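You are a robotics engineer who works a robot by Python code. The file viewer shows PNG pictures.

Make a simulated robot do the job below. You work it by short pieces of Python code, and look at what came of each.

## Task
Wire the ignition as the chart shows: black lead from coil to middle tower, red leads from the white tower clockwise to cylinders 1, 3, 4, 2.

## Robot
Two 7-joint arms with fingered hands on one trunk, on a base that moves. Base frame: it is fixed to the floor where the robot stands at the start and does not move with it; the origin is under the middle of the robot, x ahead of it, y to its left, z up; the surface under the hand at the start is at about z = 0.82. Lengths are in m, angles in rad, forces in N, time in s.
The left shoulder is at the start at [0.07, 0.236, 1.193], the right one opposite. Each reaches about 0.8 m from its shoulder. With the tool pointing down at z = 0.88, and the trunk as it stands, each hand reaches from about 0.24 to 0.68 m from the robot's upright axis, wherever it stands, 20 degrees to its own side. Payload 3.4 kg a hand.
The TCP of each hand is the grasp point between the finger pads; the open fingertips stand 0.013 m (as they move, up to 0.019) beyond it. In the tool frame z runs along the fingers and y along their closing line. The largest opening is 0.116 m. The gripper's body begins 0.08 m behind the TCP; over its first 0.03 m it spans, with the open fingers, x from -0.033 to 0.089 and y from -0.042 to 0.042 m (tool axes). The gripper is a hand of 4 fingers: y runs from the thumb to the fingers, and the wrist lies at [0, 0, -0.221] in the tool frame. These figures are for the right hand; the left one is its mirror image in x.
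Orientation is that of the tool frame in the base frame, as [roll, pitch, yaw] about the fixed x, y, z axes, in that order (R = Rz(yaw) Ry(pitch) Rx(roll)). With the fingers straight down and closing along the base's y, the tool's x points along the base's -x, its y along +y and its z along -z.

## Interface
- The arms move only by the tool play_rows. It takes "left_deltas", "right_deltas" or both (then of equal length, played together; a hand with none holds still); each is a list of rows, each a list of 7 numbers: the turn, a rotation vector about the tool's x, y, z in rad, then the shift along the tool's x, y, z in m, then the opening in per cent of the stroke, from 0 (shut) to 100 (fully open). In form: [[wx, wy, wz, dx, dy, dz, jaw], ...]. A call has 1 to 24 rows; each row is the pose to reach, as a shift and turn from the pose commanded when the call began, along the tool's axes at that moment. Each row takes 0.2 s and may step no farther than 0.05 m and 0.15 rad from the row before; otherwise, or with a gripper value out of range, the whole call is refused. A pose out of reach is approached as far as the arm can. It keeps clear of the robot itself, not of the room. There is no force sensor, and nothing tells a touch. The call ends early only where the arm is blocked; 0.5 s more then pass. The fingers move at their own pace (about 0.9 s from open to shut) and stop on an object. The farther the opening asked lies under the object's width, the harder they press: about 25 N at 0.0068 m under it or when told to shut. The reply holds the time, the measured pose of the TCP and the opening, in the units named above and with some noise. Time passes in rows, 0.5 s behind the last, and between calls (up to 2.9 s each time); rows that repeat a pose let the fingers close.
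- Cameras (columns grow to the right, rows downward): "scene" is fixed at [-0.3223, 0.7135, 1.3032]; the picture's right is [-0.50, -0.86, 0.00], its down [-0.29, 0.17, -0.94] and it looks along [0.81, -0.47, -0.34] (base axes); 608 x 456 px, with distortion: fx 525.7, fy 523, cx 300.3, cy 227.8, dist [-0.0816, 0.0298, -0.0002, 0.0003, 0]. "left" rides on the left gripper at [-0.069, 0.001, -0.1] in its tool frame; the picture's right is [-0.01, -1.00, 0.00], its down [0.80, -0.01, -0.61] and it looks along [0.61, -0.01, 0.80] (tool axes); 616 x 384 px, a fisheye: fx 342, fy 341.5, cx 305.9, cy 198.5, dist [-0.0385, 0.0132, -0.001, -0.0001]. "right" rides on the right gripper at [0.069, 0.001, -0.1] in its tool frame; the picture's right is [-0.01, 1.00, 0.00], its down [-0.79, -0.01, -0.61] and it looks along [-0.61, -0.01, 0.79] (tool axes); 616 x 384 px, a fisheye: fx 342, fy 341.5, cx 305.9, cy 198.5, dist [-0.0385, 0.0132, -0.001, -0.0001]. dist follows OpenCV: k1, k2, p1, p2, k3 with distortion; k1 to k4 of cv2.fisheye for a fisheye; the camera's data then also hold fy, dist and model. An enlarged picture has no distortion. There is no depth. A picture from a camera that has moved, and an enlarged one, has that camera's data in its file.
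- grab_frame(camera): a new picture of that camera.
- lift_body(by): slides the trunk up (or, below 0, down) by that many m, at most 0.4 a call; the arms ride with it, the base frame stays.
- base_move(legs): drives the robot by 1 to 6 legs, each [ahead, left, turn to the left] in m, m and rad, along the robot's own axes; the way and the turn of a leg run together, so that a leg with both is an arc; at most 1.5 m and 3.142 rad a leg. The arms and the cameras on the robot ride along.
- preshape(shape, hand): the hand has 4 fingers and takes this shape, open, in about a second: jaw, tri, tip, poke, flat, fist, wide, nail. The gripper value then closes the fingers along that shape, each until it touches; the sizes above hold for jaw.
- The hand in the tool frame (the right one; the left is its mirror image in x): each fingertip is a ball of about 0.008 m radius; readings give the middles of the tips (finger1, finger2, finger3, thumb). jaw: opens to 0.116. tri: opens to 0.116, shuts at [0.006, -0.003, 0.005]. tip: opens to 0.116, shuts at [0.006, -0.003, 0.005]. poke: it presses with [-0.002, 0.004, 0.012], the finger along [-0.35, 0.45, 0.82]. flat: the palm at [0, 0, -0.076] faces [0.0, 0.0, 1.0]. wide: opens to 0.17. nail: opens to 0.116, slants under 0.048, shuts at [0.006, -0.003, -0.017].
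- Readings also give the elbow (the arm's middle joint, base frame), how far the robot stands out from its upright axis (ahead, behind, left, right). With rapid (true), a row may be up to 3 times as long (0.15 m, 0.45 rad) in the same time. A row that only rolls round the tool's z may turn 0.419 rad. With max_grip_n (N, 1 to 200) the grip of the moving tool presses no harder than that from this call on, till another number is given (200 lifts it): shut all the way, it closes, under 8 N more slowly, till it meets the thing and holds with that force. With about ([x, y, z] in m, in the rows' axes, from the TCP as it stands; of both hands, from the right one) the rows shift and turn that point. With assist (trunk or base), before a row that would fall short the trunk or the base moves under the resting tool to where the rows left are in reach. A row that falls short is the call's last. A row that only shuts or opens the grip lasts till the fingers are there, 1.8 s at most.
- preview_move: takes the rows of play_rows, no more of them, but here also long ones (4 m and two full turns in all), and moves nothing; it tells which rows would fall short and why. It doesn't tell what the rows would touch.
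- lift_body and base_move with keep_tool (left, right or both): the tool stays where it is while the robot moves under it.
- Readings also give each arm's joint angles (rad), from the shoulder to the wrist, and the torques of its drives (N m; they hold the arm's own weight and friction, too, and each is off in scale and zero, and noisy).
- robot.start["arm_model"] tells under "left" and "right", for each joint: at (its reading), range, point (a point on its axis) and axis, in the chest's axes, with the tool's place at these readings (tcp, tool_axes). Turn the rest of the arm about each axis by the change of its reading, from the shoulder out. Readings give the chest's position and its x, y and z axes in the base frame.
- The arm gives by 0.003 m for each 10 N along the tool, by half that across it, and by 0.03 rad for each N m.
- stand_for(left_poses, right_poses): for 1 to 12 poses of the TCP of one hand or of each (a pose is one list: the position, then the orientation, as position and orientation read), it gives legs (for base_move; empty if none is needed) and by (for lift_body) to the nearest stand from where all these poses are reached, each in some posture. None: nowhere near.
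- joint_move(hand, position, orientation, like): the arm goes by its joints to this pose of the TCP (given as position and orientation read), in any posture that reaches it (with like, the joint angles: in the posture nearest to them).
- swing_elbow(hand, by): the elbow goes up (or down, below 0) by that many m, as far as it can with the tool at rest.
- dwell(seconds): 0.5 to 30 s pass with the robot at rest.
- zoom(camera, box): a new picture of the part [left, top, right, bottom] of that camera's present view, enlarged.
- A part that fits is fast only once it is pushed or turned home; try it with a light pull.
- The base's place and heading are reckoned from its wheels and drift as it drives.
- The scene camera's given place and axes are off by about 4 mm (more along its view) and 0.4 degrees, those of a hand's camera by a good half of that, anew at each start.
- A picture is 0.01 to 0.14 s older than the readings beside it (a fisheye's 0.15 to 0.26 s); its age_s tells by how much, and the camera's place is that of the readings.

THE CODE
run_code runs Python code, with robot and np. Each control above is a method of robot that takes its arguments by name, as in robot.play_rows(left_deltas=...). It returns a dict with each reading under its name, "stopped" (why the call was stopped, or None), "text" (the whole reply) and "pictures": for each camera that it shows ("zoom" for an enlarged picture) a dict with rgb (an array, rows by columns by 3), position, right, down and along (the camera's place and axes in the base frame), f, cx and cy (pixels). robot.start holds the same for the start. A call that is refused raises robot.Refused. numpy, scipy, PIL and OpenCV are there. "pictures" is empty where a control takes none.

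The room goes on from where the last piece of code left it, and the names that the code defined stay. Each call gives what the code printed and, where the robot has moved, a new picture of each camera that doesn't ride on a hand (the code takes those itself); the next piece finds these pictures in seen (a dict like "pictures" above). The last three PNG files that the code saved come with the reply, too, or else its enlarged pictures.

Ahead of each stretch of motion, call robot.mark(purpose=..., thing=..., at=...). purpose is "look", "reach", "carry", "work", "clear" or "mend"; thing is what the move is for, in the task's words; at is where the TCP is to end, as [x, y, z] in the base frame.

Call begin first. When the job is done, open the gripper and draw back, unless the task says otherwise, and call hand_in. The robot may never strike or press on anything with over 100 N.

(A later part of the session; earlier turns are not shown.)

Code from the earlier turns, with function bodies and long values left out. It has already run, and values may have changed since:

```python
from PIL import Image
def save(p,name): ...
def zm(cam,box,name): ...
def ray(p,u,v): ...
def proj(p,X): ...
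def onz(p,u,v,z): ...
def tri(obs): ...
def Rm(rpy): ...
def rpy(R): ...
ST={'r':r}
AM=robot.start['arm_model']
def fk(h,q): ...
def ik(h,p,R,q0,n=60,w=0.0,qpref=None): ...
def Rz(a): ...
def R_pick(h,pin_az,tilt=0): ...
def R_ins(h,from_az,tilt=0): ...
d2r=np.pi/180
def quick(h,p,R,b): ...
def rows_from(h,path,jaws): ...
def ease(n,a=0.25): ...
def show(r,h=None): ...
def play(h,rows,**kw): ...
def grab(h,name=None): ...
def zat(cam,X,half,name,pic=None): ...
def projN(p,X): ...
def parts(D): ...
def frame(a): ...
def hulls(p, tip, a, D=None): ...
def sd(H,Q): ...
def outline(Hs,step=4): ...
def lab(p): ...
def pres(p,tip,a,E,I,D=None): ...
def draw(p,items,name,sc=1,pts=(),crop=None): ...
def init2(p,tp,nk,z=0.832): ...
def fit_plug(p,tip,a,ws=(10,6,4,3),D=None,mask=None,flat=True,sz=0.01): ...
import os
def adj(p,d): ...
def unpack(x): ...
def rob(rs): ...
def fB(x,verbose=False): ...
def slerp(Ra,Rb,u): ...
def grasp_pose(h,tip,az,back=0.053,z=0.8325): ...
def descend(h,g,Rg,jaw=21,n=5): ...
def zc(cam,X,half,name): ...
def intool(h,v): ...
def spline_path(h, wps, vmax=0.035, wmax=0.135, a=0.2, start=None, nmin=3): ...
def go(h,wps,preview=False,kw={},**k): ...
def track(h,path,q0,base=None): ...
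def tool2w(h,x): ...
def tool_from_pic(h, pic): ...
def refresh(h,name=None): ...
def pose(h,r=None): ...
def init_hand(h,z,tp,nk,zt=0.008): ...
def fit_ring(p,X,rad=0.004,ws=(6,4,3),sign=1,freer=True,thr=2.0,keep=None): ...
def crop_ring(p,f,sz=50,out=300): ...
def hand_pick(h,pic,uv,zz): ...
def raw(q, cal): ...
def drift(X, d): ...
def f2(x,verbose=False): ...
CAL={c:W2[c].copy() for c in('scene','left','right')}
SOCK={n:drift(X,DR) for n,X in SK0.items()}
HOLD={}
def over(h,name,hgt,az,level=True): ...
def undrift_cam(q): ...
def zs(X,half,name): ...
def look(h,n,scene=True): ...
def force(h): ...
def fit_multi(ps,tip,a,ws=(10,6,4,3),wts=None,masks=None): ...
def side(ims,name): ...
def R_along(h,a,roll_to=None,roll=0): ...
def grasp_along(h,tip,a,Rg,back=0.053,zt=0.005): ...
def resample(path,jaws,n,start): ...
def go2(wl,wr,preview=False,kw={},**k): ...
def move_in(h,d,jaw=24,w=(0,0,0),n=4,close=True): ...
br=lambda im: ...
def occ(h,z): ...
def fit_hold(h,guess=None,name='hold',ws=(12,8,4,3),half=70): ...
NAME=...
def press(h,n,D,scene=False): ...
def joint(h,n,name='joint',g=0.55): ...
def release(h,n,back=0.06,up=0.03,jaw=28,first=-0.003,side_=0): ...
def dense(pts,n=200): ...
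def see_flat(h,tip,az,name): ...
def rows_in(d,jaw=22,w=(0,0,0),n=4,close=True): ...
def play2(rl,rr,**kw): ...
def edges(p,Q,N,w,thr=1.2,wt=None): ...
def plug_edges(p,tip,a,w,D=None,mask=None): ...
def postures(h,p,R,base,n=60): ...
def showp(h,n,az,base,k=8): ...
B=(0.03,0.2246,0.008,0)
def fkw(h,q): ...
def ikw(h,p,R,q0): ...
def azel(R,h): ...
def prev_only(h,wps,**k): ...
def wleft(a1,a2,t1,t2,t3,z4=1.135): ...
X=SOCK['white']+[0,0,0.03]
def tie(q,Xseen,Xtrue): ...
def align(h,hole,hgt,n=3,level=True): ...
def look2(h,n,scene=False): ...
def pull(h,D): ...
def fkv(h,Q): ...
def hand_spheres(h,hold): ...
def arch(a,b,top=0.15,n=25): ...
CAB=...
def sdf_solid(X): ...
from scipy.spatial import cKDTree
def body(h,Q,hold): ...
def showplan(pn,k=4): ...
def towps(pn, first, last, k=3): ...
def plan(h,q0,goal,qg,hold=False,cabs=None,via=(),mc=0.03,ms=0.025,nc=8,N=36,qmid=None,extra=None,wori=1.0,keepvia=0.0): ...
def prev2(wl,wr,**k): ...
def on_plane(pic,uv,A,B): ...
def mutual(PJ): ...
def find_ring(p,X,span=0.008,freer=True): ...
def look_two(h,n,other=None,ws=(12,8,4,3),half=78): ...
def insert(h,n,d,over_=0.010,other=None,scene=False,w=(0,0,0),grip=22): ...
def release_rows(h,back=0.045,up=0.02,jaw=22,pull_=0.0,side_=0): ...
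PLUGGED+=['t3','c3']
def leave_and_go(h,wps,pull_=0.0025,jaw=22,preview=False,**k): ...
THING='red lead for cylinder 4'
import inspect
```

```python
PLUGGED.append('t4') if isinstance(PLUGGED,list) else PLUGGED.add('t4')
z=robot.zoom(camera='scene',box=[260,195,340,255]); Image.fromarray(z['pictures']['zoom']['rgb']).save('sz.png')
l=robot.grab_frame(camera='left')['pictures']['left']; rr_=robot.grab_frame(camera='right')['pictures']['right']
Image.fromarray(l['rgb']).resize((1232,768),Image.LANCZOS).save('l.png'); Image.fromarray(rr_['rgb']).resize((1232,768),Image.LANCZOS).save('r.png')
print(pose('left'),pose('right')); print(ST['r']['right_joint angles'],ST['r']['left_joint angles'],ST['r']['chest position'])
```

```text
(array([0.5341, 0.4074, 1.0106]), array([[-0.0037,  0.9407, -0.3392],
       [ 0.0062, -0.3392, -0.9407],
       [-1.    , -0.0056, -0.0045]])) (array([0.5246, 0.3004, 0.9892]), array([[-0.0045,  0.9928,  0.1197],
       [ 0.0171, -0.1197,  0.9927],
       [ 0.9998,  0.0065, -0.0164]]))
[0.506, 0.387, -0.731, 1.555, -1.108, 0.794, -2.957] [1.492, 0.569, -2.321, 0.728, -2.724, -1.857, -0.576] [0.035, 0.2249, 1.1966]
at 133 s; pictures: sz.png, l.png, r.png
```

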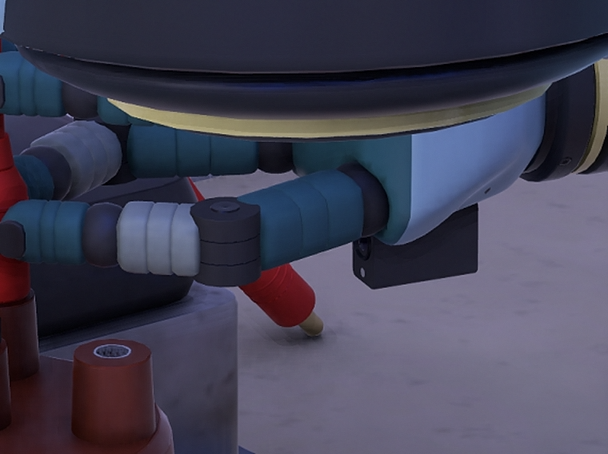

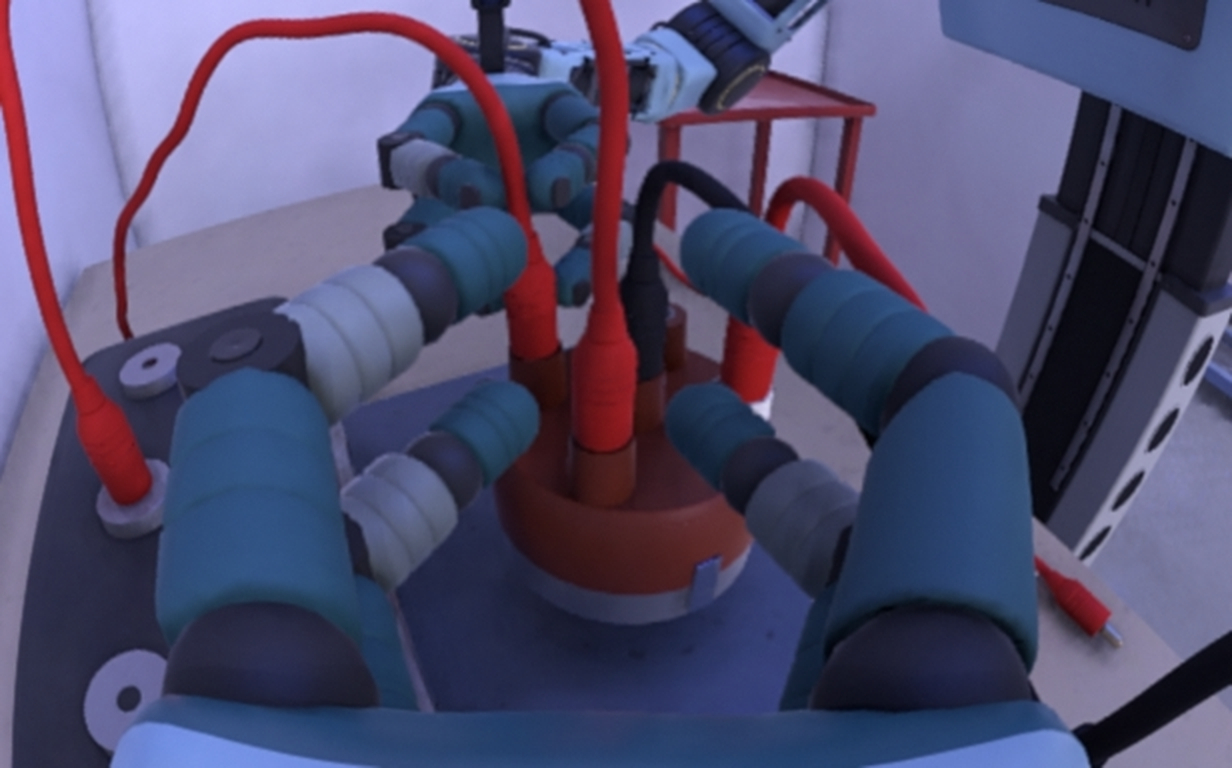

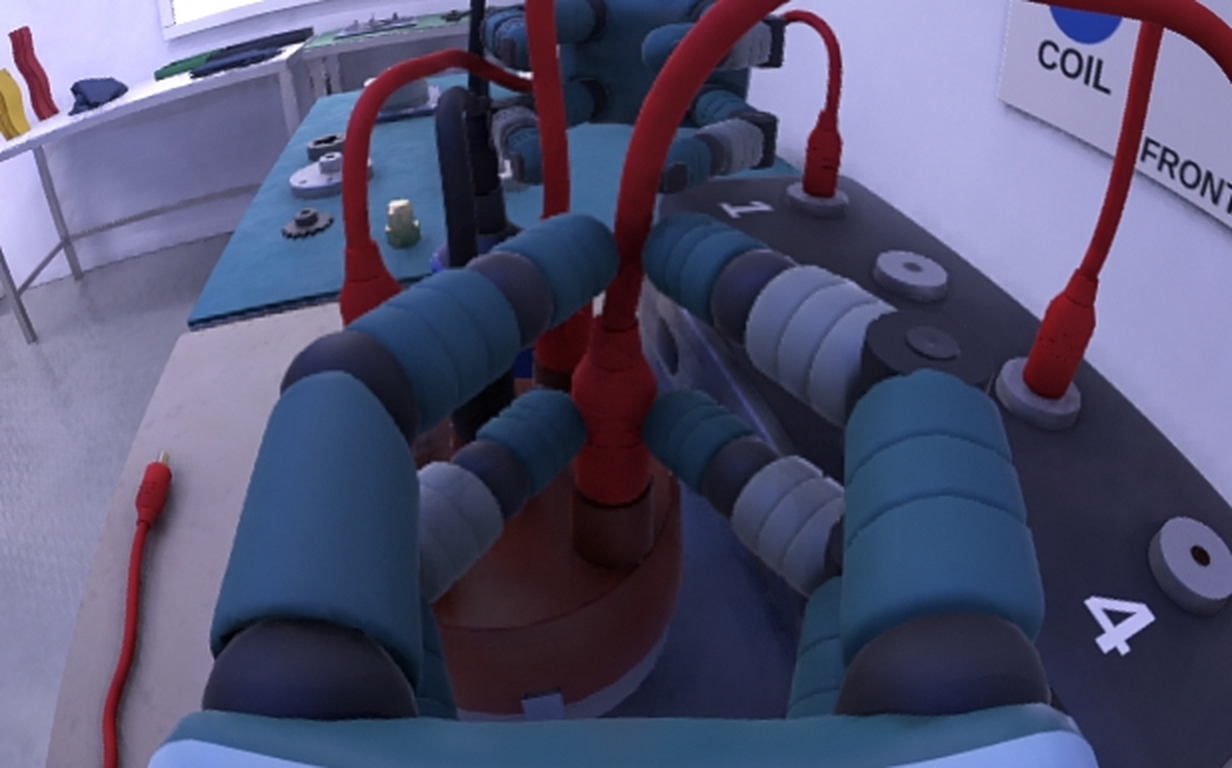

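```python
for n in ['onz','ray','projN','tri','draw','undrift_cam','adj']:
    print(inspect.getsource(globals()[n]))
zq=undrift_cam(adj(z['pictures']['zoom'],CAL['scene'])) if 'dist' in z['pictures']['zoom'] or True else None
print({k:v for k,v in zq.items() if k!='rgb'})
X=onz(zq,(316,329),0.8235); print(X)
```

```text
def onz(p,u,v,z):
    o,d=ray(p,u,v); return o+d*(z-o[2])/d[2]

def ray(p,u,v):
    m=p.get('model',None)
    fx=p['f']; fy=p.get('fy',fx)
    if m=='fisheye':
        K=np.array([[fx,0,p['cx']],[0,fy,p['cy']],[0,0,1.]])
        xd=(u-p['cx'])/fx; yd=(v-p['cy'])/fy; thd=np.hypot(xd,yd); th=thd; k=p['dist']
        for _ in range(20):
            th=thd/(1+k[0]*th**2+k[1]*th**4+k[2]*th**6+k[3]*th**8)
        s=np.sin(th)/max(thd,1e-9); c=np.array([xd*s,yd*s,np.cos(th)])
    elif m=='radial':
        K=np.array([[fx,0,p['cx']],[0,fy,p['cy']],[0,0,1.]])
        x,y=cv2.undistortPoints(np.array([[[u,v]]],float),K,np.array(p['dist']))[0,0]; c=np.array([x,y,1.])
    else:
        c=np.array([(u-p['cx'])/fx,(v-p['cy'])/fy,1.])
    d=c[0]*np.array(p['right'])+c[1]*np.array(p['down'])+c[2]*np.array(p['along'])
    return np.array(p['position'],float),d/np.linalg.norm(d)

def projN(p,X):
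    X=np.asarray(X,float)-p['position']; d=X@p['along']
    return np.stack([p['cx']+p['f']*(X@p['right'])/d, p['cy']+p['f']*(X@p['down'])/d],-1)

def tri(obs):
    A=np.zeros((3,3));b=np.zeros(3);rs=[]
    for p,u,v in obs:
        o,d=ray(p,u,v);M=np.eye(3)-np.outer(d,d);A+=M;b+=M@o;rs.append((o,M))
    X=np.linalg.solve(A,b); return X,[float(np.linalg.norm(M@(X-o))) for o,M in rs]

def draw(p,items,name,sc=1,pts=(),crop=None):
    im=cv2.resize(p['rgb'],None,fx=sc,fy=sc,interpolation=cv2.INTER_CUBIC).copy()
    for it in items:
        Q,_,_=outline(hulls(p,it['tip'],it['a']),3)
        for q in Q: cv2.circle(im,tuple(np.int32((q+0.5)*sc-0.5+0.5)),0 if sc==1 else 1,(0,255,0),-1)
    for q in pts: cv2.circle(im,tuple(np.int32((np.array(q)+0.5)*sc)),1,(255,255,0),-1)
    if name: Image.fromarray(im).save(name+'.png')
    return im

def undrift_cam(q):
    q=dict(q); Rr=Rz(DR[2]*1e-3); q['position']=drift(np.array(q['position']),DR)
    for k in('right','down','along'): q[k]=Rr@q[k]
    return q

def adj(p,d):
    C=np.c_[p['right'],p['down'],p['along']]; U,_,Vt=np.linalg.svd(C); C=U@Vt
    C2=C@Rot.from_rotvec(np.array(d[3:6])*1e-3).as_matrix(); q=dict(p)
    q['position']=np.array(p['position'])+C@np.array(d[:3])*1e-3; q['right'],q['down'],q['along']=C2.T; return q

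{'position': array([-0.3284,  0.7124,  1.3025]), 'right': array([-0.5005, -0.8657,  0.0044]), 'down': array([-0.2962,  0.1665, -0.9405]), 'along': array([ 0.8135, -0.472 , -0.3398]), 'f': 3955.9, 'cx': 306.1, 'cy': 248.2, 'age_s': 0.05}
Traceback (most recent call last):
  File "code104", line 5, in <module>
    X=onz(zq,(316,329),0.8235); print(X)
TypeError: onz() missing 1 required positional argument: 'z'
at 133 s; pictures: none, as the robot has not moved
```

```python
X=onz(zq,316,329,0.8235); print('tip',X)
lq=adj(l,CAL['left']); print({k:v for k,v in lq.items() if k!='rgb'})
# cord points seen by the left camera (full-picture px /2)
pts=[(130,337),(120,300),(120,240),(130,205),(180,130),(200,80),(240,32),(330,22),(400,22),(460,60),(500,120),(520,210)]
for u,v in pts:
    o,d=ray(lq,(u+0.5)/2-0.5,(v+0.5)/2-0.5); print((u,v),o.round(3),d.round(3))
# plane of the plug's axis seen from the scene
o1,d1=ray(zq,316,329); o2,d2=ray(zq,190,180); nrm=np.cross(d1,d2); nrm/=np.linalg.norm(nrm)
o,d=ray(lq,64.75,168.25); t_=((o1-o)@nrm)/(d@nrm); P1=o+d*t_; print('cord pt',P1,np.linalg.norm(P1-X),(X-P1)/np.linalg.norm(X-P1))
a0=(X-P1)/np.linalg.norm(X-P1)
zz=zs(X-0.03*a0,50,'sz'); draw(zz,[dict(tip=X,a=a0)],'sz',sc=2)
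zl=zc('left',P1+[0,0,0.05],100,'l')
```

```text
tip [0.7473 0.0841 0.8235]
{'position': array([0.5659, 0.5022, 1.08  ]), 'right': array([-0.9405,  0.3394,  0.0174]), 'down': array([ 0.1937,  0.5774, -0.7932]), 'along': array([-0.2793, -0.7426, -0.6087]), 'f': 342.0, 'cx': 305.9, 'cy': 198.5, 'fy': 341.5, 'dist': array([-0.0385,  0.0132, -0.001 , -0.0001]), 'model': 'fisheye', 'age_s': 0.222}
(130, 337) [0.566 0.502 1.08 ] [ 0.392 -0.827 -0.403]
(120, 300) [0.566 0.502 1.08 ] [ 0.396 -0.847 -0.353]
(120, 240) [0.566 0.502 1.08 ] [ 0.382 -0.881 -0.28 ]
(130, 205) [0.566 0.502 1.08 ] [ 0.36  -0.901 -0.241]
(180, 130) [0.566 0.502 1.08 ] [ 0.276 -0.947 -0.166]
(200, 80) [0.566 0.502 1.08 ] [ 0.239 -0.965 -0.105]
(240, 32) [0.566 0.502 1.08 ] [ 0.176 -0.983 -0.052]
(330, 22) [0.566 0.502 1.08 ] [ 0.05  -0.997 -0.065]
(400, 22) [0.566 0.502 1.08 ] [-0.049 -0.996 -0.081]
(460, 60) [0.566 0.502 1.08 ] [-0.129 -0.981 -0.147]
(500, 120) [0.566 0.502 1.08 ] [-0.179 -0.954 -0.239]
(520, 210) [0.566 0.502 1.08 ] [-0.193 -0.91  -0.368]
cord pt [0.7287 0.1585 0.9127] 0.11760035277709004 [ 0.1581 -0.632  -0.7587]
at 133 s; pictures: sz.png, l.png
```

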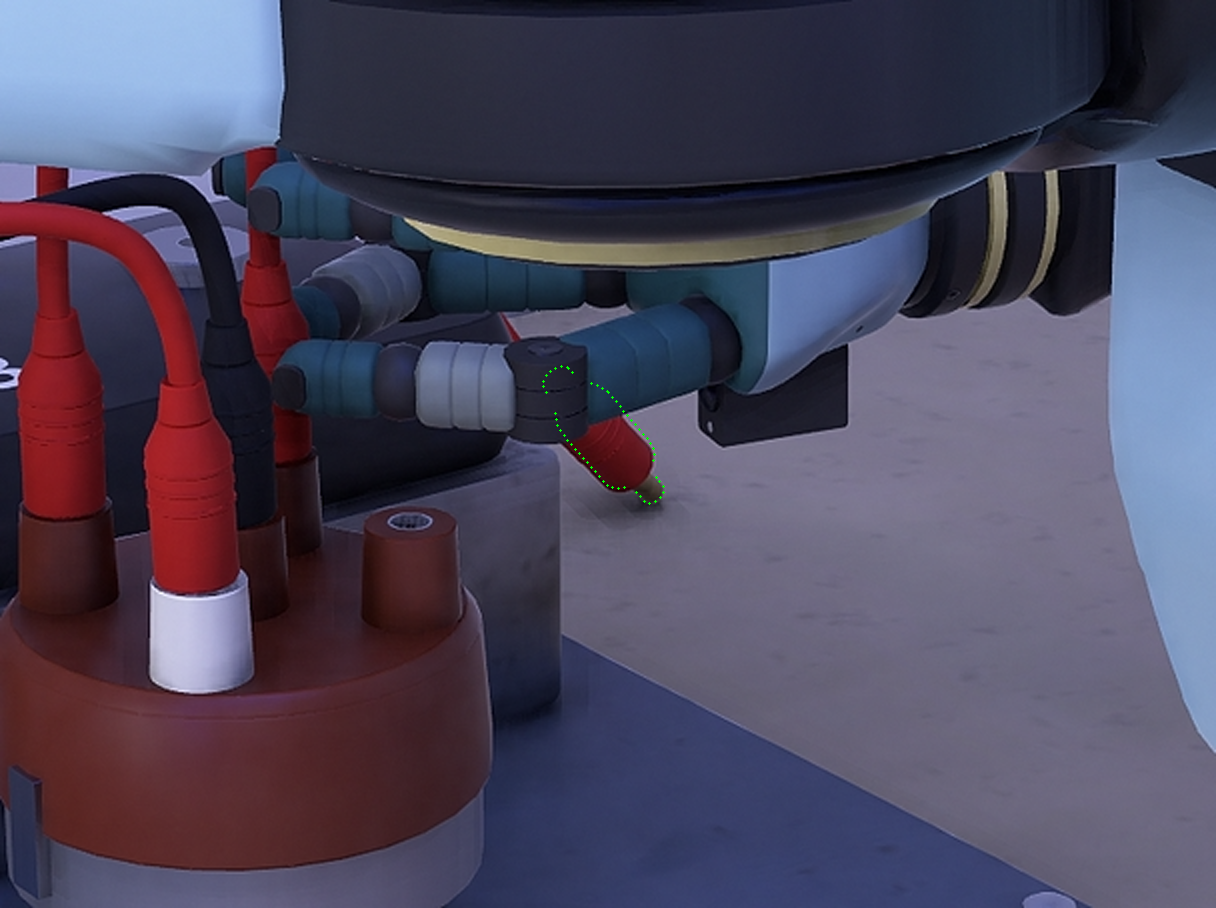

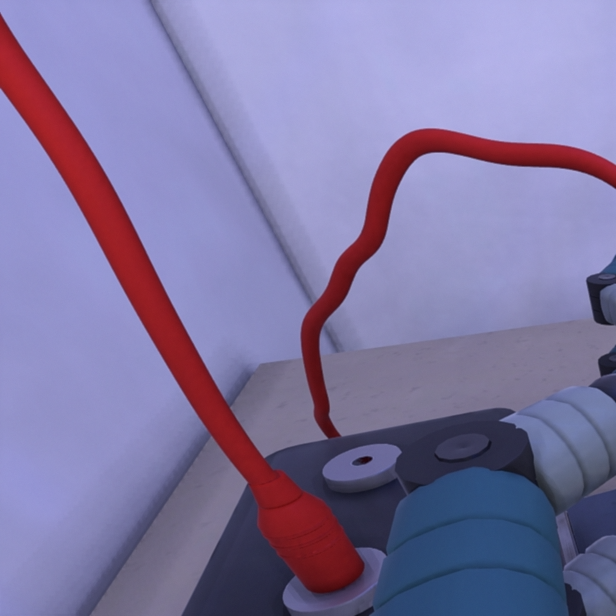

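```python
rq=adj(rr_,CAL['right'])
rp=np.array([(622,300),(635,200),(660,120),(700,50),(760,0)]); 
def dens(P,n=60):
    P=np.array(P,float); s_=np.r_[0,np.cumsum(np.linalg.norm(np.diff(P,axis=0),axis=1))]; u=np.linspace(0,s_[-1],n); return np.c_[[np.interp(u,s_,P[:,i]) for i in range(P.shape[1])]].T
lp=dens(pts[::-1],200)
for u,v in list(rp)+[(1100,0),(1170,12),(1230,50)]:
    best=min(((tri([(rq,u/2,v/2),(lq,a/2,b/2)]),(a,b)) for a,b in lp),key=lambda x:sum(x[0][1])); print((u,v),best[0][0].round(3),np.round(best[0][1],4),np.round(best[1]))
print({k:np.round(v[[0,len(v)//2,-1]],3).tolist() for k,v in CAB.items()})
```

```text
(np.int64(622), np.int64(300)) [0.522 0.278 1.015] [0. 0.] [506. 145.]
(np.int64(635), np.int64(200)) [0.525 0.288 1.025] [0. 0.] [501. 123.]
(np.int64(660), np.int64(120)) [0.53  0.297 1.034] [0. 0.] [490. 104.]
(np.int64(700), np.int64(50)) [0.536 0.298 1.045] [0.0001 0.0001] [469.  73.]
(np.int64(760), np.int64(0)) [0.544 0.294 1.053] [0.0001 0.0001] [442.  49.]
(1100, 0) [0.571 0.258 1.063] [0. 0.] [350.  22.]
(1170, 12) [0.587 0.261 1.065] [0. 0.] [302.  25.]
(1230, 50) [0.575 0.242 1.062] [0.0001 0.0001] [339.  22.]
{'K': [[0.496, 0.33, 0.99], [0.495, 0.528, 0.988], [0.488, 0.5, 0.99]], '1': [[0.468, 0.352, 0.992], [0.558, 0.422, 1.144], [0.648, 0.492, 0.987]], '3': [[0.518, 0.359, 0.992], [0.594, 0.346, 1.159], [0.67, 0.333, 0.987]]}
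at 133 s; pictures: none, as the robot has not moved
```

```python
CAB['4']=dens([(0.525,0.308,0.992),(0.528,0.303,1.03),(0.544,0.294,1.053),(0.58,0.262,1.064),(0.64,0.23,1.06),(0.67,0.21,1.03),(0.70,0.19,0.99),(0.725,0.17,0.95),(0.729,0.158,0.913),(0.738,0.121,0.868)],25)
aD=a0.copy(); XD=X.copy()
q0=np.array(ST['r']['right_joint angles'])
for roll in (35,45,55,65):
    Rg=R_along('right',aD,[1,0,0],roll*d2r); g=grasp_along('right',XD,aD,Rg); pg=g-0.05*Rg[:,2]
    p0,R0=pose('right')
    path=[(p0-R0[:,2]*0.07*u,R0) for u in np.linspace(0,1,5)]; p1=path[-1][0]
    path+=[(p1+(pg-p1)*u,slerp(R0,Rg,u)) for u in np.linspace(0,1,12)]+[(pg+(g-pg)*u,Rg) for u in np.linspace(0,1,4)]
    T=track('right',path,q0); print(roll,'g',g.round(3),'z',Rg[:,2].round(2),'pre',T[16][0].round(2),round(T[16][1],4),'grasp',T[-1][0].round(2),round(T[-1][1],4),T[-1][2].round(2))
    S=hand_spheres('right',False); Xs=g+S[:,:3]@Rg.T; print('   clear',(sdf_solid(Xs)-S[:,3]).min().round(3))
    for az in (-110,-130,-150):
        t=np.array([-0.053,0,0.006]); Ri=R_ins('right',az*d2r); pi_=SOCK['c4']+[0,0,0.009]-Ri@t
        pa=[(g+(pi_-g)*u+np.array([0,0,0.05])*np.sin(np.pi*u),slerp(Rg,Ri,u)) for u in np.linspace(0,1,12)]+[(pi_-[0,0,0.035],Ri)]
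        T2=track('right',pa,T[-1][0]); print('     ',az,T2[-2][0].round(2),T2[-1][0].round(2),round(T2[-1][1],4),T2[-1][2].round(2))
print(AM['right']['range'])
```

```text
35 g [0.737 0.114 0.866] z [ 0.41  0.74 -0.53] pre [ 0.8   0.6  -0.76  0.99 -1.47  0.89 -3.  ] 0.0933 grasp [ 0.87  0.5  -0.89  0.86 -1.46  0.78 -3.  ] 0.1048 [ 0.31 -0.12  1.05]
   clear 0.013
      -110 [ 0.69 -0.03 -0.14  1.   -1.57  1.08 -3.  ] [ 0.61  0.04 -0.24  0.96 -1.48  1.02 -3.  ] 0.0479 [ 0.28 -0.02  0.99]
      -130 [ 0.52  0.18 -0.51  1.39 -1.6   0.45 -2.68] [ 0.48  0.13 -0.46  1.29 -1.46  0.47 -2.91] 0.0001 [ 0.25 -0.03  0.97]
      -150 [ 0.34 -0.02 -0.45  1.55 -2.85  0.29 -1.72] [ 0.33  0.01 -0.49  1.46 -2.83  0.18 -1.72] 0.0 [0.21 0.   0.95]
45 g [0.736 0.114 0.866] z [ 0.56  0.69 -0.46] pre [ 0.72  0.66 -0.83  1.15 -1.44  0.63 -3.  ] 0.0683 grasp [ 0.81  0.53 -0.92  0.96 -1.45  0.57 -3.  ] 0.0844 [ 0.29 -0.13  1.04]
   clear 0.011
      -110 [ 0.69 -0.03 -0.14  1.   -1.57  1.08 -3.  ] [ 0.61  0.04 -0.24  0.96 -1.48  1.02 -3.  ] 0.0479 [ 0.28 -0.02  0.99]
      -130 [ 0.61  0.31 -0.7   1.39 -1.39  0.31 -2.7 ] [ 0.54  0.22 -0.6   1.29 -1.28  0.38 -2.95] 0.0 [ 0.26 -0.05  0.98]
      -150 [ 0.32 -0.04 -0.42  1.55 -2.8   0.3  -1.81] [ 0.32 -0.01 -0.47  1.46 -2.75  0.19 -1.82] 0.0 [0.21 0.   0.94]
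55 g [0.735 0.115 0.866] z [ 0.69  0.62 -0.37] pre [ 0.63  0.6  -0.76  1.28 -1.57  0.44 -3.  ] 0.0073 grasp [ 0.76  0.54 -0.97  1.04 -1.46  0.33 -3.  ] 0.0544 [ 0.29 -0.13  1.03]
   clear 0.005
      -110 [ 0.69 -0.03 -0.14  1.   -1.57  1.08 -3.  ] [ 0.61  0.04 -0.24  0.96 -1.48  1.02 -3.  ] 0.0479 [ 0.28 -0.02  0.99]
      -130 [ 0.57  0.27 -0.63  1.39 -1.47  0.36 -2.68] [ 0.52  0.19 -0.56  1.29 -1.35  0.41 -2.93] 0.0 [ 0.26 -0.05  0.97]
      -150 [ 0.32 -0.06 -0.41  1.55 -2.77  0.31 -1.85] [ 0.31 -0.02 -0.46  1.46 -2.72  0.19 -1.86] 0.0 [0.21 0.01 0.94]
65 g [0.735 0.115 0.865] z [ 0.8   0.53 -0.28] pre [ 0.48  0.54 -0.67  1.34 -1.73  0.25 -2.97] 0.0001 grasp [ 0.76  0.51 -1.05  1.1  -1.46  0.07 -3.  ] 0.0216 [ 0.29 -0.12  1.02]
   clear -0.002
      -110 [ 0.69 -0.03 -0.14  1.   -1.57  1.08 -3.  ] [ 0.61  0.04 -0.24  0.96 -1.48  1.02 -3.  ] 0.0479 [ 0.28 -0.02  0.99]
      -130 [ 0.61  0.31 -0.71  1.39 -1.38  0.3  -2.71] [ 0.54  0.22 -0.61  1.29 -1.28  0.38 -2.96] 0.0 [ 0.26 -0.05  0.98]
      -150 [ 1.06  0.48 -1.5   1.55 -0.72 -0.6  -2.82] [ 0.98  0.45 -1.49  1.46 -0.88 -0.58 -2.71] 0.0 [ 0.32 -0.1   1.05]
[[-1.15192, 2.96706], [-0.40143, 2.56563], [-2.56563, 2.56563], [0.03491, 2.51327], [-2.86234, 2.86234], [-2.00713, 2.00713], [-3.00197, 3.00197]]
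at 133 s; pictures: none, as the robot has not moved
```

```python
for roll in (45,55,62,70):
    Rg=R_along('right',aD,[1,0,0],roll*d2r); g=grasp_along('right',XD,aD,Rg)
    P=postures('right',g,Rg,B,n=120); P=[p for p in P if p[0][4]+p[0][6]<-2.5]; P.sort(key=lambda x:x[1][2])
    print(roll,len(P))
    for i in (np.unique(np.linspace(0,len(P)-1,8).round().astype(int)) if P else []): print('   ',P[i][0].round(2),P[i][1].round(2))
    p0,R0=pose('right'); pg=g-0.05*Rg[:,2]
    go('right',[(p0-R0[:,2]*0.06,R0),(pg,Rg),(g,Rg)],preview=True)
```

```text
45 9
    [ 1.33  0.39 -2.08  0.72 -2.82 -0.52 -0.84] [ 0.35 -0.09  1.12]
    [ 1.37  0.37 -2.19  0.72 -2.67 -0.53 -0.9 ] [ 0.36 -0.09  1.13]
    [ 1.37  0.37 -2.2   0.72 -2.65 -0.54 -0.91] [ 0.36 -0.09  1.13]
    [ 1.46  0.29 -2.51  0.72 -2.24 -0.6  -1.05] [ 0.36 -0.07  1.14]
    [ 1.46  0.28 -2.54  0.72 -2.22 -0.61 -1.06] [ 0.36 -0.07  1.14]
    [ 1.47  0.28 -2.56  0.72 -2.19 -0.61 -1.07] [ 0.37 -0.07  1.14]
    [ 1.47  0.27 -2.57  0.72 -2.18 -0.61 -1.07] [ 0.37 -0.07  1.14]
    [ 1.47  0.27 -2.57  0.72 -2.18 -0.61 -1.07] [ 0.37 -0.07  1.14]
15 rows: right hand would fall short: row 10, 11, 12, 13, 14, 15 (row 10: joint 7 at its end (1 is at the shoulder); short by 0.03 m and 0.105 rad; another posture of the arm reaches the last pose; with assist the robot looks for a place from which the rows are in reach)
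right fingertips at the last pose, as now bent (base frame): [[0.747, 0.128, 0.885], [0.753, 0.103, 0.857], [0.731, 0.112, 0.845], [0.731, 0.135, 0.876]]
55 9
    [ 1.18  0.52 -1.75  0.94 -2.82 -0.26 -1.11] [ 0.33 -0.12  1.09]
    [ 1.22  0.51 -1.83  0.94 -2.64 -0.27 -1.23] [ 0.34 -0.12  1.1 ]
    [ 1.25  0.5  -1.91  0.94 -2.49 -0.29 -1.32] [ 0.34 -0.12  1.11]
    [ 1.33  0.47 -2.08  0.94 -2.22 -0.33 -1.47] [ 0.35 -0.11  1.12]
    [ 1.41  0.42 -2.28  0.94 -1.94 -0.4  -1.58] [ 0.35 -0.1   1.14]
    [ 1.43  0.4  -2.33  0.94 -1.89 -0.42 -1.59] [ 0.36 -0.1   1.14]
    [ 1.45  0.38 -2.41  0.94 -1.79 -0.45 -1.61] [ 0.36 -0.09  1.14]
    [ 1.46  0.37 -2.41  0.94 -1.79 -0.46 -1.62] [ 0.36 -0.09  1.14]
15 rows: right hand would fall short: row 12, 13, 14, 15 (row 12: joint 7 at its end (1 is at the shoulder); short by 0.023 m and 0.017 rad; another posture of the arm reaches the last pose; with assist the robot looks for a place from which the rows are in reach)
right fingertips at the last pose, as now bent (base frame): [[0.746, 0.126, 0.886], [0.751, 0.101, 0.858], [0.733, 0.113, 0.844], [0.732, 0.136, 0.876]]
62 10
    [ 0.97  0.53 -1.41  1.02 -2.84 -0.13 -1.35] [ 0.31 -0.12  1.06]
    [ 1.01  0.54 -1.49  1.02 -2.56 -0.14 -1.57] [ 0.32 -0.13  1.06]
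    [ 1.05  0.54 -1.56  1.02 -2.38 -0.15 -1.71] [ 0.32 -0.13  1.07]
    [ 1.12  0.54 -1.69  1.02 -2.08 -0.2  -1.9 ] [ 0.33 -0.12  1.08]
    [ 1.15  0.53 -1.76  1.02 -1.98 -0.22 -1.96] [ 0.33 -0.12  1.09]
    [ 1.19  0.52 -1.83  1.02 -1.89 -0.25 -2.  ] [ 0.33 -0.12  1.09]
    [ 1.19  0.52 -1.84  1.02 -1.88 -0.25 -2.  ] [ 0.33 -0.12  1.09]
    [ 1.37  0.45 -2.22  1.02 -1.51 -0.41 -2.06] [ 0.35 -0.11  1.13]
15 rows: right hand would fall short: row 12, 13, 14, 15 (row 12: joint 7 at its end (1 is at the shoulder); short by 0.003 m and 0.0 rad; another posture of the arm reaches the last pose; with assist the robot looks for a place from which the rows are in reach)
right fingertips at the last pose, as now bent (base frame): [[0.745, 0.125, 0.887], [0.75, 0.101, 0.859], [0.734, 0.115, 0.844], [0.733, 0.136, 0.875]]
70 18
    [ 0.71  0.45 -0.99  1.06 -2.86 -0.04 -1.68] [ 0.28 -0.11  1.01]
    [ 0.71  0.45 -0.99  1.06 -2.86 -0.04 -1.68] [ 0.28 -0.11  1.01]
    [ 0.72  0.46 -1.01  1.06 -2.69 -0.05 -1.84] [ 0.28 -0.11  1.01]
    [ 0.74  0.47 -1.05  1.06 -2.39 -0.06 -2.11] [ 0.29 -0.11  1.02]
    [ 0.85  0.51 -1.27  1.06 -1.75 -0.14 -2.58] [ 0.3  -0.12  1.03]
    [ 0.85  0.51 -1.27  1.06 -1.74 -0.14 -2.58] [ 0.3  -0.12  1.03]
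    [ 1.33  0.43 -2.22  1.06 -1.14 -0.54 -2.43] [ 0.35 -0.1   1.12]
    [ 1.37  0.4  -2.31  1.06 -1.1  -0.57 -2.39] [ 0.35 -0.1   1.12]
16 rows: every row is in reach
right fingertips at the last pose, as now bent (base frame): [[0.744, 0.125, 0.887], [0.749, 0.1, 0.859], [0.735, 0.116, 0.843], [0.734, 0.137, 0.875]]
at 133 s; pictures: scene
```

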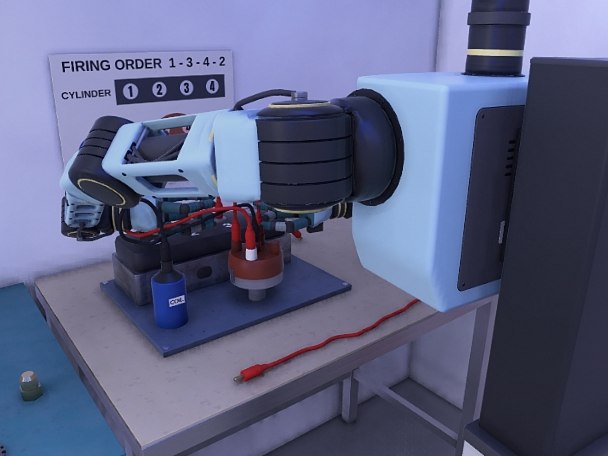

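```python
p0,R0=pose('right')
for dz in (-0.05,-0.08,-0.11):
  for roll in (40,48,55):
    Rg=R_along('right',aD,[1,0,0],roll*d2r); g=grasp_along('right',XD,aD,Rg); pg=g-0.05*Rg[:,2]
    path=[(p0-R0[:,2]*0.07*u,R0) for u in np.linspace(0,1,5)]; p1=path[-1][0]
    path+=[(p1+(pg-p1)*u,slerp(R0,Rg,u)) for u in np.linspace(0,1,12)]+[(pg+(g-pg)*u,Rg) for u in np.linspace(0,1,4)]
    T=track('right',path,q0,(0.035,0.2249,0.008,dz)); print(dz,roll,'start',T[0][0].round(2),'pre',T[16][0].round(2),round(T[16][1],4),'grasp',T[-1][0].round(2),round(T[-1][1],4),T[-1][2].round(2))
for rollv,roll in ((75,50),(80,50),(85,45),(72,55)):
    Rv=R_along('right',aD,[1,0,0],rollv*d2r); Rg=R_along('right',aD,[1,0,0],roll*d2r); g=grasp_along('right',XD,aD,Rg); pg=g-0.05*Rg[:,2]
    go('right',[(p0-R0[:,2]*0.06,R0),(g-0.09*Rv[:,2]+[0,0,0.03],Rv),(pg,Rg),(g,Rg)],preview=True)
```

```text
-0.05 40 start [ 0.59  0.44 -0.75  1.66 -1.14  0.75 -2.78] pre [ 0.87  0.61 -0.79  1.12 -1.43  0.85 -3.  ] 0.0269 grasp [ 0.9   0.5  -0.84  0.95 -1.47  0.78 -3.  ] 0.0465 [ 0.31 -0.12  1.  ]
-0.05 48 start [ 0.59  0.44 -0.75  1.66 -1.14  0.75 -2.78] pre [ 0.76  0.63 -0.74  1.26 -1.51  0.68 -2.98] 0.0 grasp [ 0.86  0.49 -0.84  1.07 -1.52  0.62 -3.  ] 0.0096 [ 0.31 -0.12  0.99]
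-0.05 55 start [ 0.59  0.44 -0.75  1.66 -1.14  0.75 -2.78] pre [ 0.68  0.67 -0.76  1.38 -1.64  0.49 -2.85] 0.0 grasp [ 0.77  0.48 -0.78  1.13 -1.59  0.49 -3.  ] 0.0 [ 0.29 -0.12  0.98]
-0.08 40 start [ 0.64  0.46 -0.76  1.71 -1.17  0.73 -2.68] pre [ 0.87  0.53 -0.61  1.12 -1.57  0.98 -3.  ] 0.0004 grasp [ 0.98  0.5  -0.89  0.97 -1.42  0.81 -3.  ] 0.0274 [ 0.32 -0.12  0.99]
-0.08 48 start [ 0.64  0.46 -0.76  1.71 -1.17  0.73 -2.68] pre [ 0.81  0.66 -0.76  1.32 -1.54  0.7  -2.88] 0.0 grasp [ 0.88  0.49 -0.79  1.09 -1.54  0.68 -2.99] 0.0 [ 0.31 -0.12  0.97]
-0.08 55 start [ 0.64  0.46 -0.76  1.71 -1.17  0.73 -2.68] pre [ 0.73  0.71 -0.78  1.45 -1.69  0.51 -2.73] 0.0 grasp [ 0.81  0.53 -0.81  1.21 -1.66  0.51 -2.85] 0.0 [ 0.3  -0.13  0.96]
-0.11 40 start [ 0.71  0.48 -0.76  1.75 -1.18  0.71 -2.58] pre [ 0.97  0.62 -0.77  1.16 -1.45  0.94 -2.94] 0.0 grasp [ 0.98  0.42 -0.7   0.98 -1.57  0.94 -3.  ] 0.0018 [ 0.33 -0.11  0.96]
-0.11 48 start [ 0.71  0.48 -0.76  1.75 -1.18  0.71 -2.58] pre [ 0.86  0.69 -0.77  1.36 -1.56  0.73 -2.8 ] 0.0 grasp [ 0.92  0.52 -0.81  1.15 -1.57  0.7  -2.89] 0.0 [ 0.31 -0.13  0.95]
-0.11 55 start [ 0.71  0.48 -0.76  1.75 -1.18  0.71 -2.58] pre [ 0.78  0.74 -0.79  1.5  -1.72  0.55 -2.63] 0.0 grasp [ 0.86  0.56 -0.83  1.27 -1.71  0.53 -2.74] 0.0 [ 0.3  -0.14  0.94]
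20 rows: right hand would fall short: row 16, 17, 18, 19, 20 (row 16: joint 7 at its end (1 is at the shoulder); short by 0.003 m and 0.035 rad; another posture of the arm reaches the last pose; with assist the robot looks for a place from which the rows are in reach)
right fingertips at the last pose, as now bent (base frame): [[0.747, 0.127, 0.886], [0.752, 0.102, 0.858], [0.732, 0.113, 0.845], [0.732, 0.135, 0.876]]
22 rows: right hand would fall short: row 10, 18, 19, 20, 21, 22 (row 10: joint 7 at its end (1 is at the shoulder); short by 0.019 m and 0.122 rad; another posture of the arm reaches the last pose; with assist the robot looks for a place from which the rows are in reach)
right fingertips at the last pose, as now bent (base frame): [[0.747, 0.127, 0.886], [0.752, 0.102, 0.858], [0.732, 0.113, 0.845], [0.732, 0.135, 0.876]]
24 rows: right hand would fall short: row 9, 10, 11, 12, 20, 21, 22, 23, 24 (row 9: joint 7 at its end (1 is at the shoulder); short by 0.012 m and 0.087 rad; another posture of the arm reaches the last pose; with assist the robot looks for a place from which the rows are in reach)
right fingertips at the last pose, as now bent (base frame): [[0.747, 0.128, 0.885], [0.753, 0.103, 0.857], [0.731, 0.112, 0.845], [0.731, 0.135, 0.876]]
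19 rows: right hand would fall short: row 16, 17, 18, 19 (row 16: joint 7 at its end (1 is at the shoulder); short by 0.022 m and 0.052 rad; another posture of the arm reaches the last pose; with assist the robot looks for a place from which the rows are in reach)
right fingertips at the last pose, as now bent (base frame): [[0.746, 0.126, 0.886], [0.751, 0.101, 0.858], [0.733, 0.113, 0.844], [0.732, 0.136, 0.876]]
at 133 s; pictures: scene
```

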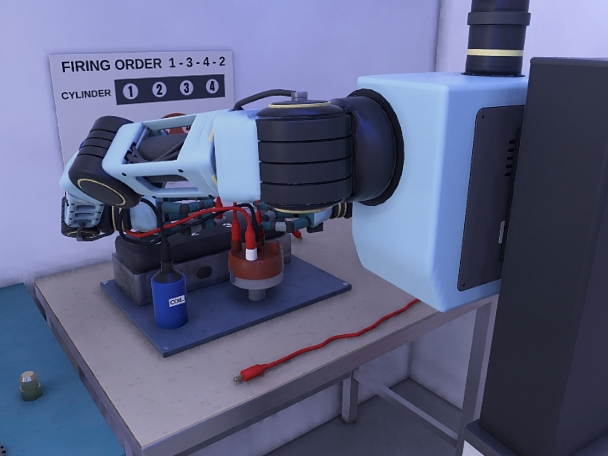

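```python
pl,Rl=pose('left'); ql=np.array(ST['r']['left_joint angles'])
for dz in (0,-0.05,-0.1,-0.11):
    T=track('left',[(pl,Rl)],ql,(0.035,0.2249,0.008,dz)); print(dz,T[0][0].round(2),round(T[0][1],4),T[0][2].round(2))
B2=(0.03,0.2246,0.008,0.07)
g_,R_=grasp_pose('right',(0.37,-0.07,0.8285),-82*d2r,z=0.8335)
P=postures('right',g_,R_,B2,n=100); print('C right pick',len(P))
for i in np.unique(np.linspace(0,len(P)-1,12).round().astype(int)): print('   ',P[i][0].round(2),P[i][1].round(2))
showp('right','t2',-127,B2,12); showp('right','t2',-127,B,10); showp('right','c4',-130,B,12)
```

```text
0 [ 1.47  0.55 -2.32  0.68 -2.72 -1.88 -0.56] 0.0 [0.34 0.59 1.15]
-0.05 [ 1.63  0.63 -2.32  0.86 -2.73 -1.82 -0.5 ] 0.0002 [0.33 0.61 1.14]
-0.1 [ 1.76  0.68 -2.33  0.96 -2.72 -1.8  -0.41] 0.0 [0.32 0.62 1.12]
-0.11 [ 1.78  0.69 -2.33  0.97 -2.72 -1.79 -0.39] 0.0 [0.32 0.62 1.11]
C right pick 51
    [-0.23 -0.14  0.09  2.11 -0.12 -1.87 -0.29] [0.07 0.02 0.99]
    [-0.2  -0.37  0.21  2.11 -0.32 -1.82 -0.51] [0.08 0.08 1.01]
    [-0.22  0.37 -0.15  2.11  0.34 -1.81  0.19] [ 0.08 -0.11  1.01]
    [-0.17  0.57 -0.27  2.11  0.49 -1.74  0.36] [ 0.09 -0.15  1.03]
    [-0.1   0.73 -0.39  2.11  0.62 -1.66  0.5 ] [ 0.11 -0.19  1.05]
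    [ 0.08  0.95 -0.64  2.11  0.77 -1.51  0.67] [ 0.14 -0.22  1.09]
    [ 0.48  1.12 -1.12  2.11  0.91 -1.33  0.84] [ 0.18 -0.25  1.14]
    [ 1.25  1.13 -1.97  2.11  1.05 -1.08  1.01] [ 0.23 -0.25  1.21]
    [ 1.66  0.98 -2.45  2.11  1.14 -0.88  1.14] [ 0.27 -0.23  1.26]
    [-0.19 -0.4   0.23  2.11  2.8   1.81  2.61] [0.08 0.09 1.01]
    [ 0.67  1.15 -1.33  2.11 -2.19  1.27 -2.26] [ 0.19 -0.25  1.16]
    [ 1.73  0.92 -2.54  2.11 -1.99  0.82 -1.97] [ 0.28 -0.22  1.27]
right t2 -127 (0.03, 0.2246, 0.008, 0.07) 50
    [-0.13  0.24 -0.6   1.85  1.54 -0.29  0.15] [ 0.09 -0.06  0.99]
    [ 0.03  0.41 -0.8   1.85  1.89 -0.08 -0.01] [ 0.13 -0.1   1.01]
    [ 0.11  0.47 -0.9   1.85 -2.65 -0.03 -1.69] [ 0.15 -0.12  1.01]
    [-0.37 -0.4  -0.15  1.85  1.19 -0.89 -0.07] [0.04 0.1  1.02]
    [ 0.21  0.54 -1.02  1.85 -1.76 -0.12 -2.49] [ 0.17 -0.13  1.03]
    [ 0.8   0.65 -1.7   1.85 -1.37 -0.57 -2.48] [ 0.27 -0.15  1.1 ]
    [-0.18  0.15 -0.52  1.85 -1.66  0.38 -3.  ] [ 0.08 -0.04  0.99]
    [-0.18  0.15 -0.52  1.85 -1.66  0.38 -3.  ] [ 0.08 -0.04  0.99]
    [ 0.05  0.43 -0.82  1.85 -1.11  0.06  3.  ] [ 0.13 -0.11  1.01]
    [ 0.09  0.46 -0.88  1.85 -0.11  0.03  2.04] [ 0.14 -0.11  1.01]
    [ 0.18  0.52 -0.99  1.85  1.32  0.09  0.69] [ 0.16 -0.13  1.02]
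    [ 1.32  0.44 -2.3   1.85  2.02  1.    0.86] [ 0.35 -0.11  1.18]
right t2 -127 (0.03, 0.2246, 0.008, 0) 45
    [-0.18  0.12 -0.5   2.06  1.   -0.48  0.65] [ 0.08 -0.03  0.92]
    [-0.09  0.26 -0.6   2.06  0.91 -0.36  0.86] [ 0.1  -0.07  0.92]
    [ 0.08  0.45 -0.78  2.06  0.47 -0.21  1.48] [ 0.14 -0.11  0.94]
    [-0.38 -0.4  -0.24  2.06  0.97 -0.92  0.21] [0.03 0.1  0.95]
    [ 0.27  0.59 -0.99  2.06 -0.39 -0.2   2.5 ] [ 0.18 -0.14  0.97]
    [ 1.14  0.68 -1.9   2.06 -1.02 -0.69 -2.61] [ 0.31 -0.16  1.09]
    [-0.02  0.35 -0.67  2.07 -2.35  0.29 -2.08] [ 0.12 -0.09  0.93]
    [-0.37 -0.37 -0.26  2.07 -2.16  0.89 -2.91] [0.04 0.09 0.95]
    [-0.38 -0.4  -0.24  2.07 -2.17  0.92 -2.93] [0.03 0.1  0.95]
    [ 1.56  0.47 -2.34  2.06  2.2   1.01  0.8 ] [ 0.36 -0.11  1.17]
right c4 -130 (0.03, 0.2246, 0.008, 0) 45
    [ 0.41 -0.08 -0.19  1.29  1.39 -0.67  0.24] [0.24 0.02 0.96]
    [ 0.4  -0.17 -0.08  1.29  1.3  -0.75  0.21] [0.23 0.04 0.96]
    [ 0.41 -0.39  0.2   1.29  1.07 -0.94  0.11] [0.23 0.09 0.97]
    [ 0.6   0.3  -0.73  1.29  2.05 -0.3   0.12] [ 0.27 -0.07  0.99]
    [ 0.85  0.46 -1.18  1.29 -2.86 -0.19 -0.91] [ 0.3  -0.11  1.03]
    [ 1.1   0.5  -1.58  1.29 -1.96 -0.33 -1.52] [ 0.33 -0.12  1.08]
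    [ 1.25  0.49 -1.81  1.29 -1.72 -0.44 -1.61] [ 0.34 -0.11  1.11]
    [ 0.48  0.12 -0.45  1.29 -1.49  0.48 -2.89] [ 0.25 -0.03  0.96]
    [ 0.4  -0.32  0.12  1.29 -2.01  0.89 -3.  ] [0.23 0.07 0.97]
    [ 0.59  0.28 -0.71  1.29 -1.14  0.32 -3.  ] [ 0.27 -0.07  0.98]
    [ 0.84  0.46 -1.16  1.29  0.22  0.18  2.28] [ 0.3  -0.11  1.03]
    [ 1.41  0.43 -2.07  1.29  1.64  0.58  1.52] [ 0.36 -0.1   1.14]
at 133 s; pictures: none, as the robot has not moved
```

```python
def clr(h,path,hold=False,cabs=None):
    S=hand_spheres(h,hold); cabs=list(CAB) if cabs is None else cabs; out=[]
    trees={k:cKDTree(dense(CAB[k],150)) for k in cabs}
    for p,R in path:
        Xs=p+S[:,:3]@R.T; d=sdf_solid(Xs)-S[:,3]
        out.append([d.min()]+[(trees[k].query(Xs)[0]-S[:,3]-0.004).min() for k in cabs])
    return cabs,np.round(np.array(out)*1e3).astype(int).T
Rg=R_along('right',aD,[1,0,0],50*d2r); g=grasp_along('right',XD,aD,Rg); pg=g-0.05*Rg[:,2]
p0,R0=pose('right')
wps=[(p0-R0[:,2]*0.012,R0,20),(p0-R0[:,2]*0.06+[0,0,0.003],R0,22),(np.array([0.60,0.145,1.0]),slerp(R0,Rg,0.5),24),(pg+[0,0,0.1],Rg,26)]
path,_=spline_path('right',wps); print(clr('right',path))
leave_and_go('right',wps,pull_=0,jaw=20,preview=True)
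```

```text
(['K', '1', '3', '4'], array([[  1,  11,  29,  58,  70,  62,  66,  70,  82,  92,  98, 100],
       [ 15,  34,  65,  95, 121, 146, 173, 198, 220, 242, 256, 261],
       [ 49,  65,  94, 125, 152, 179, 206, 231, 254, 277, 291, 296],
       [ 45,  65,  97, 125, 147, 167, 176, 185, 194, 205, 213, 216],
       [  4,  18,  47,  62,  69,  71,  67,  68,  72,  69,  68,  67]]))
14 rows: every row is in reach
at 133 s; pictures: scene
```

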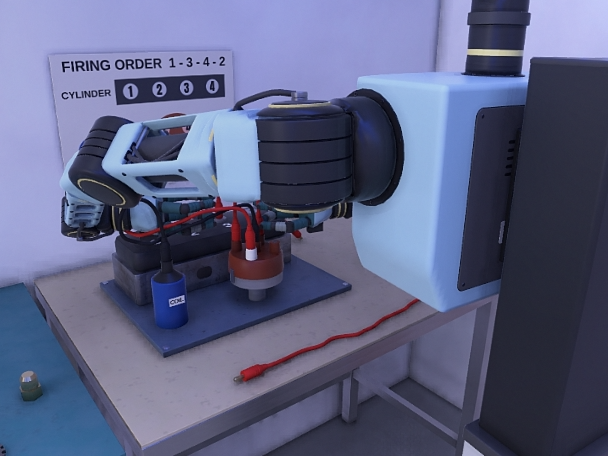

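```python
robot.mark(purpose='reach',thing='free plug of the '+THING,at=g.tolist())
r=leave_and_go('right',wps,pull_=0,jaw=20)
print(pose('right')[0],r['right_joint angles'],r['right_elbow'] if 'right_elbow' in r else '',r['chest position'])
zr=zc('right',XD-0.03*aD,60,'zr'); zz=zs(XD-0.03*aD,50,'sz')
side([draw(zr,[dict(tip=XD,a=aD)],None),draw(zz,[dict(tip=XD,a=aD)],None)],'fit2'); os.remove('zr.png'); os.remove('sz.png')
rr_=robot.grab_frame(camera='right')['pictures']['right']; Image.fromarray(rr_['rgb']).resize((1232,768),Image.LANCZOS).save('r.png')
```

```text
14 rows: every row is in reach
[0.7066 0.0819 0.9888] [0.801, 0.679, -0.735, 1.389, -1.6, 0.679, -2.806] [0.278, -0.1687, 1.0565] [0.0349, 0.2242, 1.1964]
at 138 s; pictures: scene, fit2.png, r.png
```

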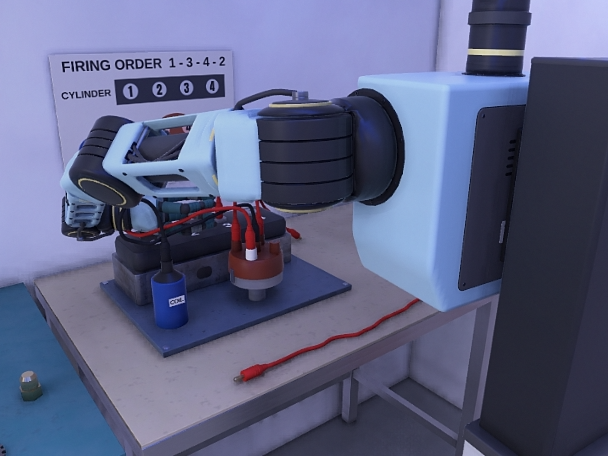

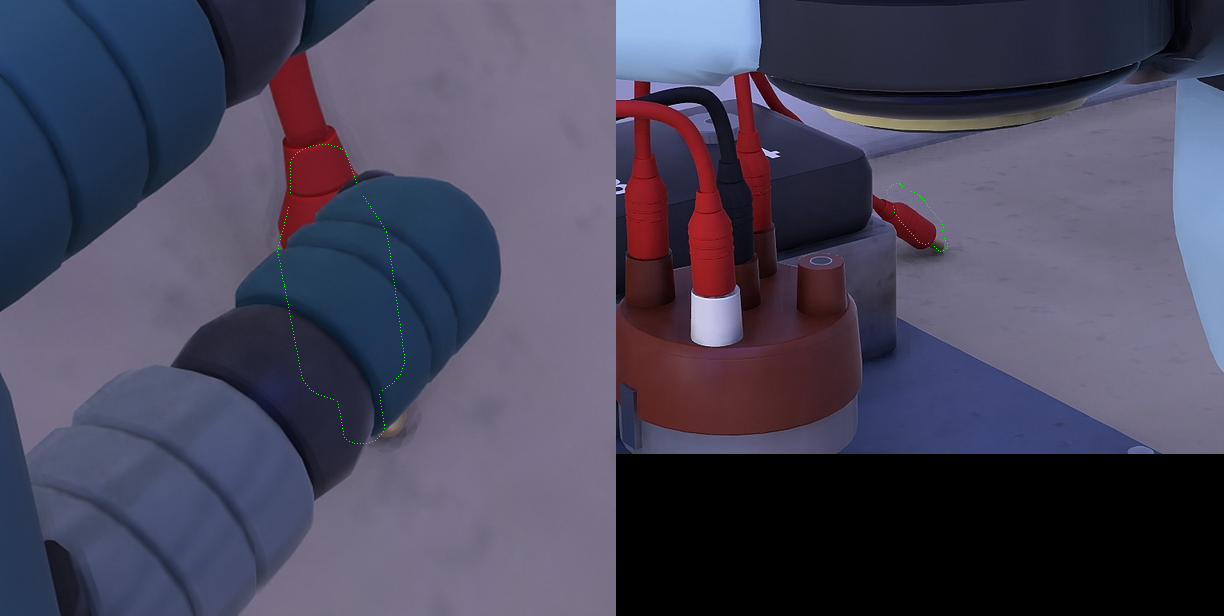

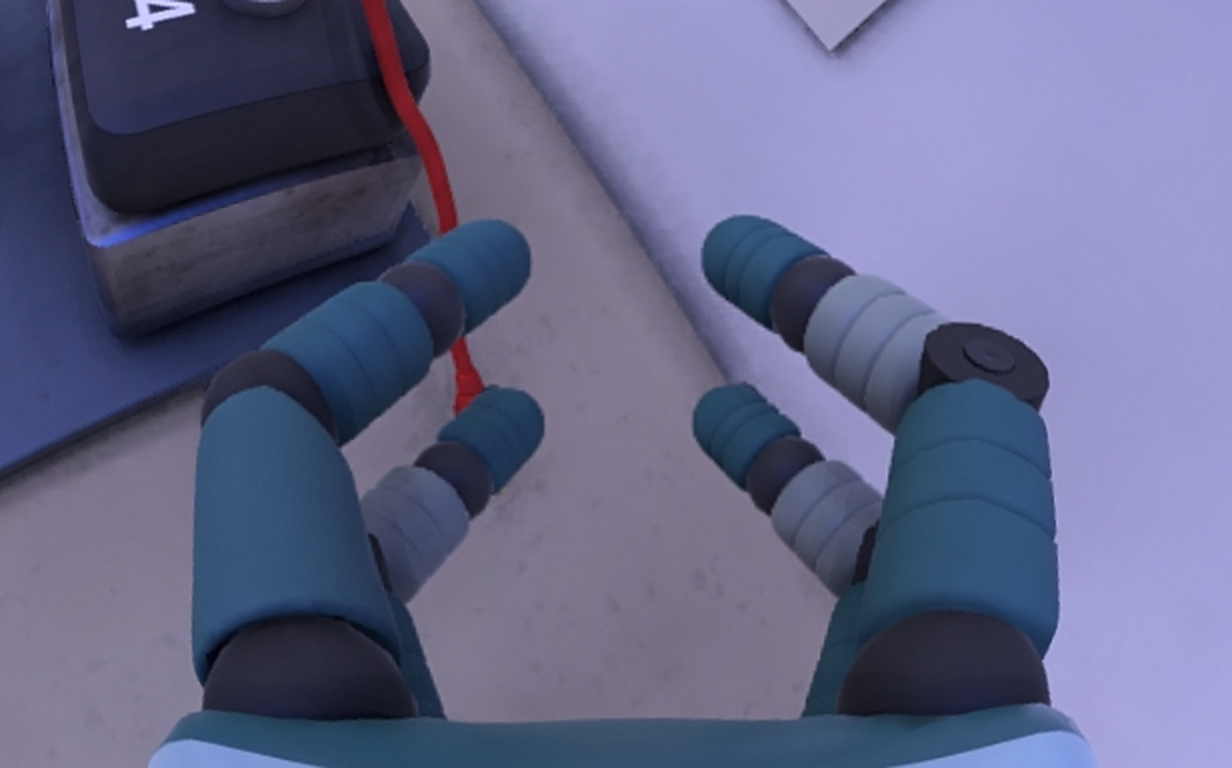

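```python
tp,e=tri([(zr,392,424),(zz,939-616,246)]); print(tp,e)
tl_,e=tri([(zr,308,137),(zz,875-616,201)]); print(tl_,e,np.linalg.norm(tp-tl_))
a1=(tp-tl_)/np.linalg.norm(tp-tl_); print(a1)
zz2=zs(tp-0.03*a1,35,'sz'); os.remove('sz.png')
v=fit_multi([occ('right',zr),zz2],tp,a1,ws=(8,5,3)); print(v)
side([draw(zr,[v],None),draw(zz2,[v],None)],'fit2')
```

```text
[0.753  0.084  0.8225] [0.00039309640064218133, 0.0003930964006423059]
[0.7432 0.1284 0.8596] [0.0014823097646727227, 0.001482309764672695] 0.058742093700655244
[ 0.1671 -0.7574 -0.6312]
{'tip': array([0.7541, 0.0837, 0.822 ]), 'a': array([ 0.2064, -0.7558, -0.6215]), 'off': array([[ 1.2876, -4.0593],
       [ 1.838 ,  0.6809]])}
at 138 s; pictures: fit2.png
```

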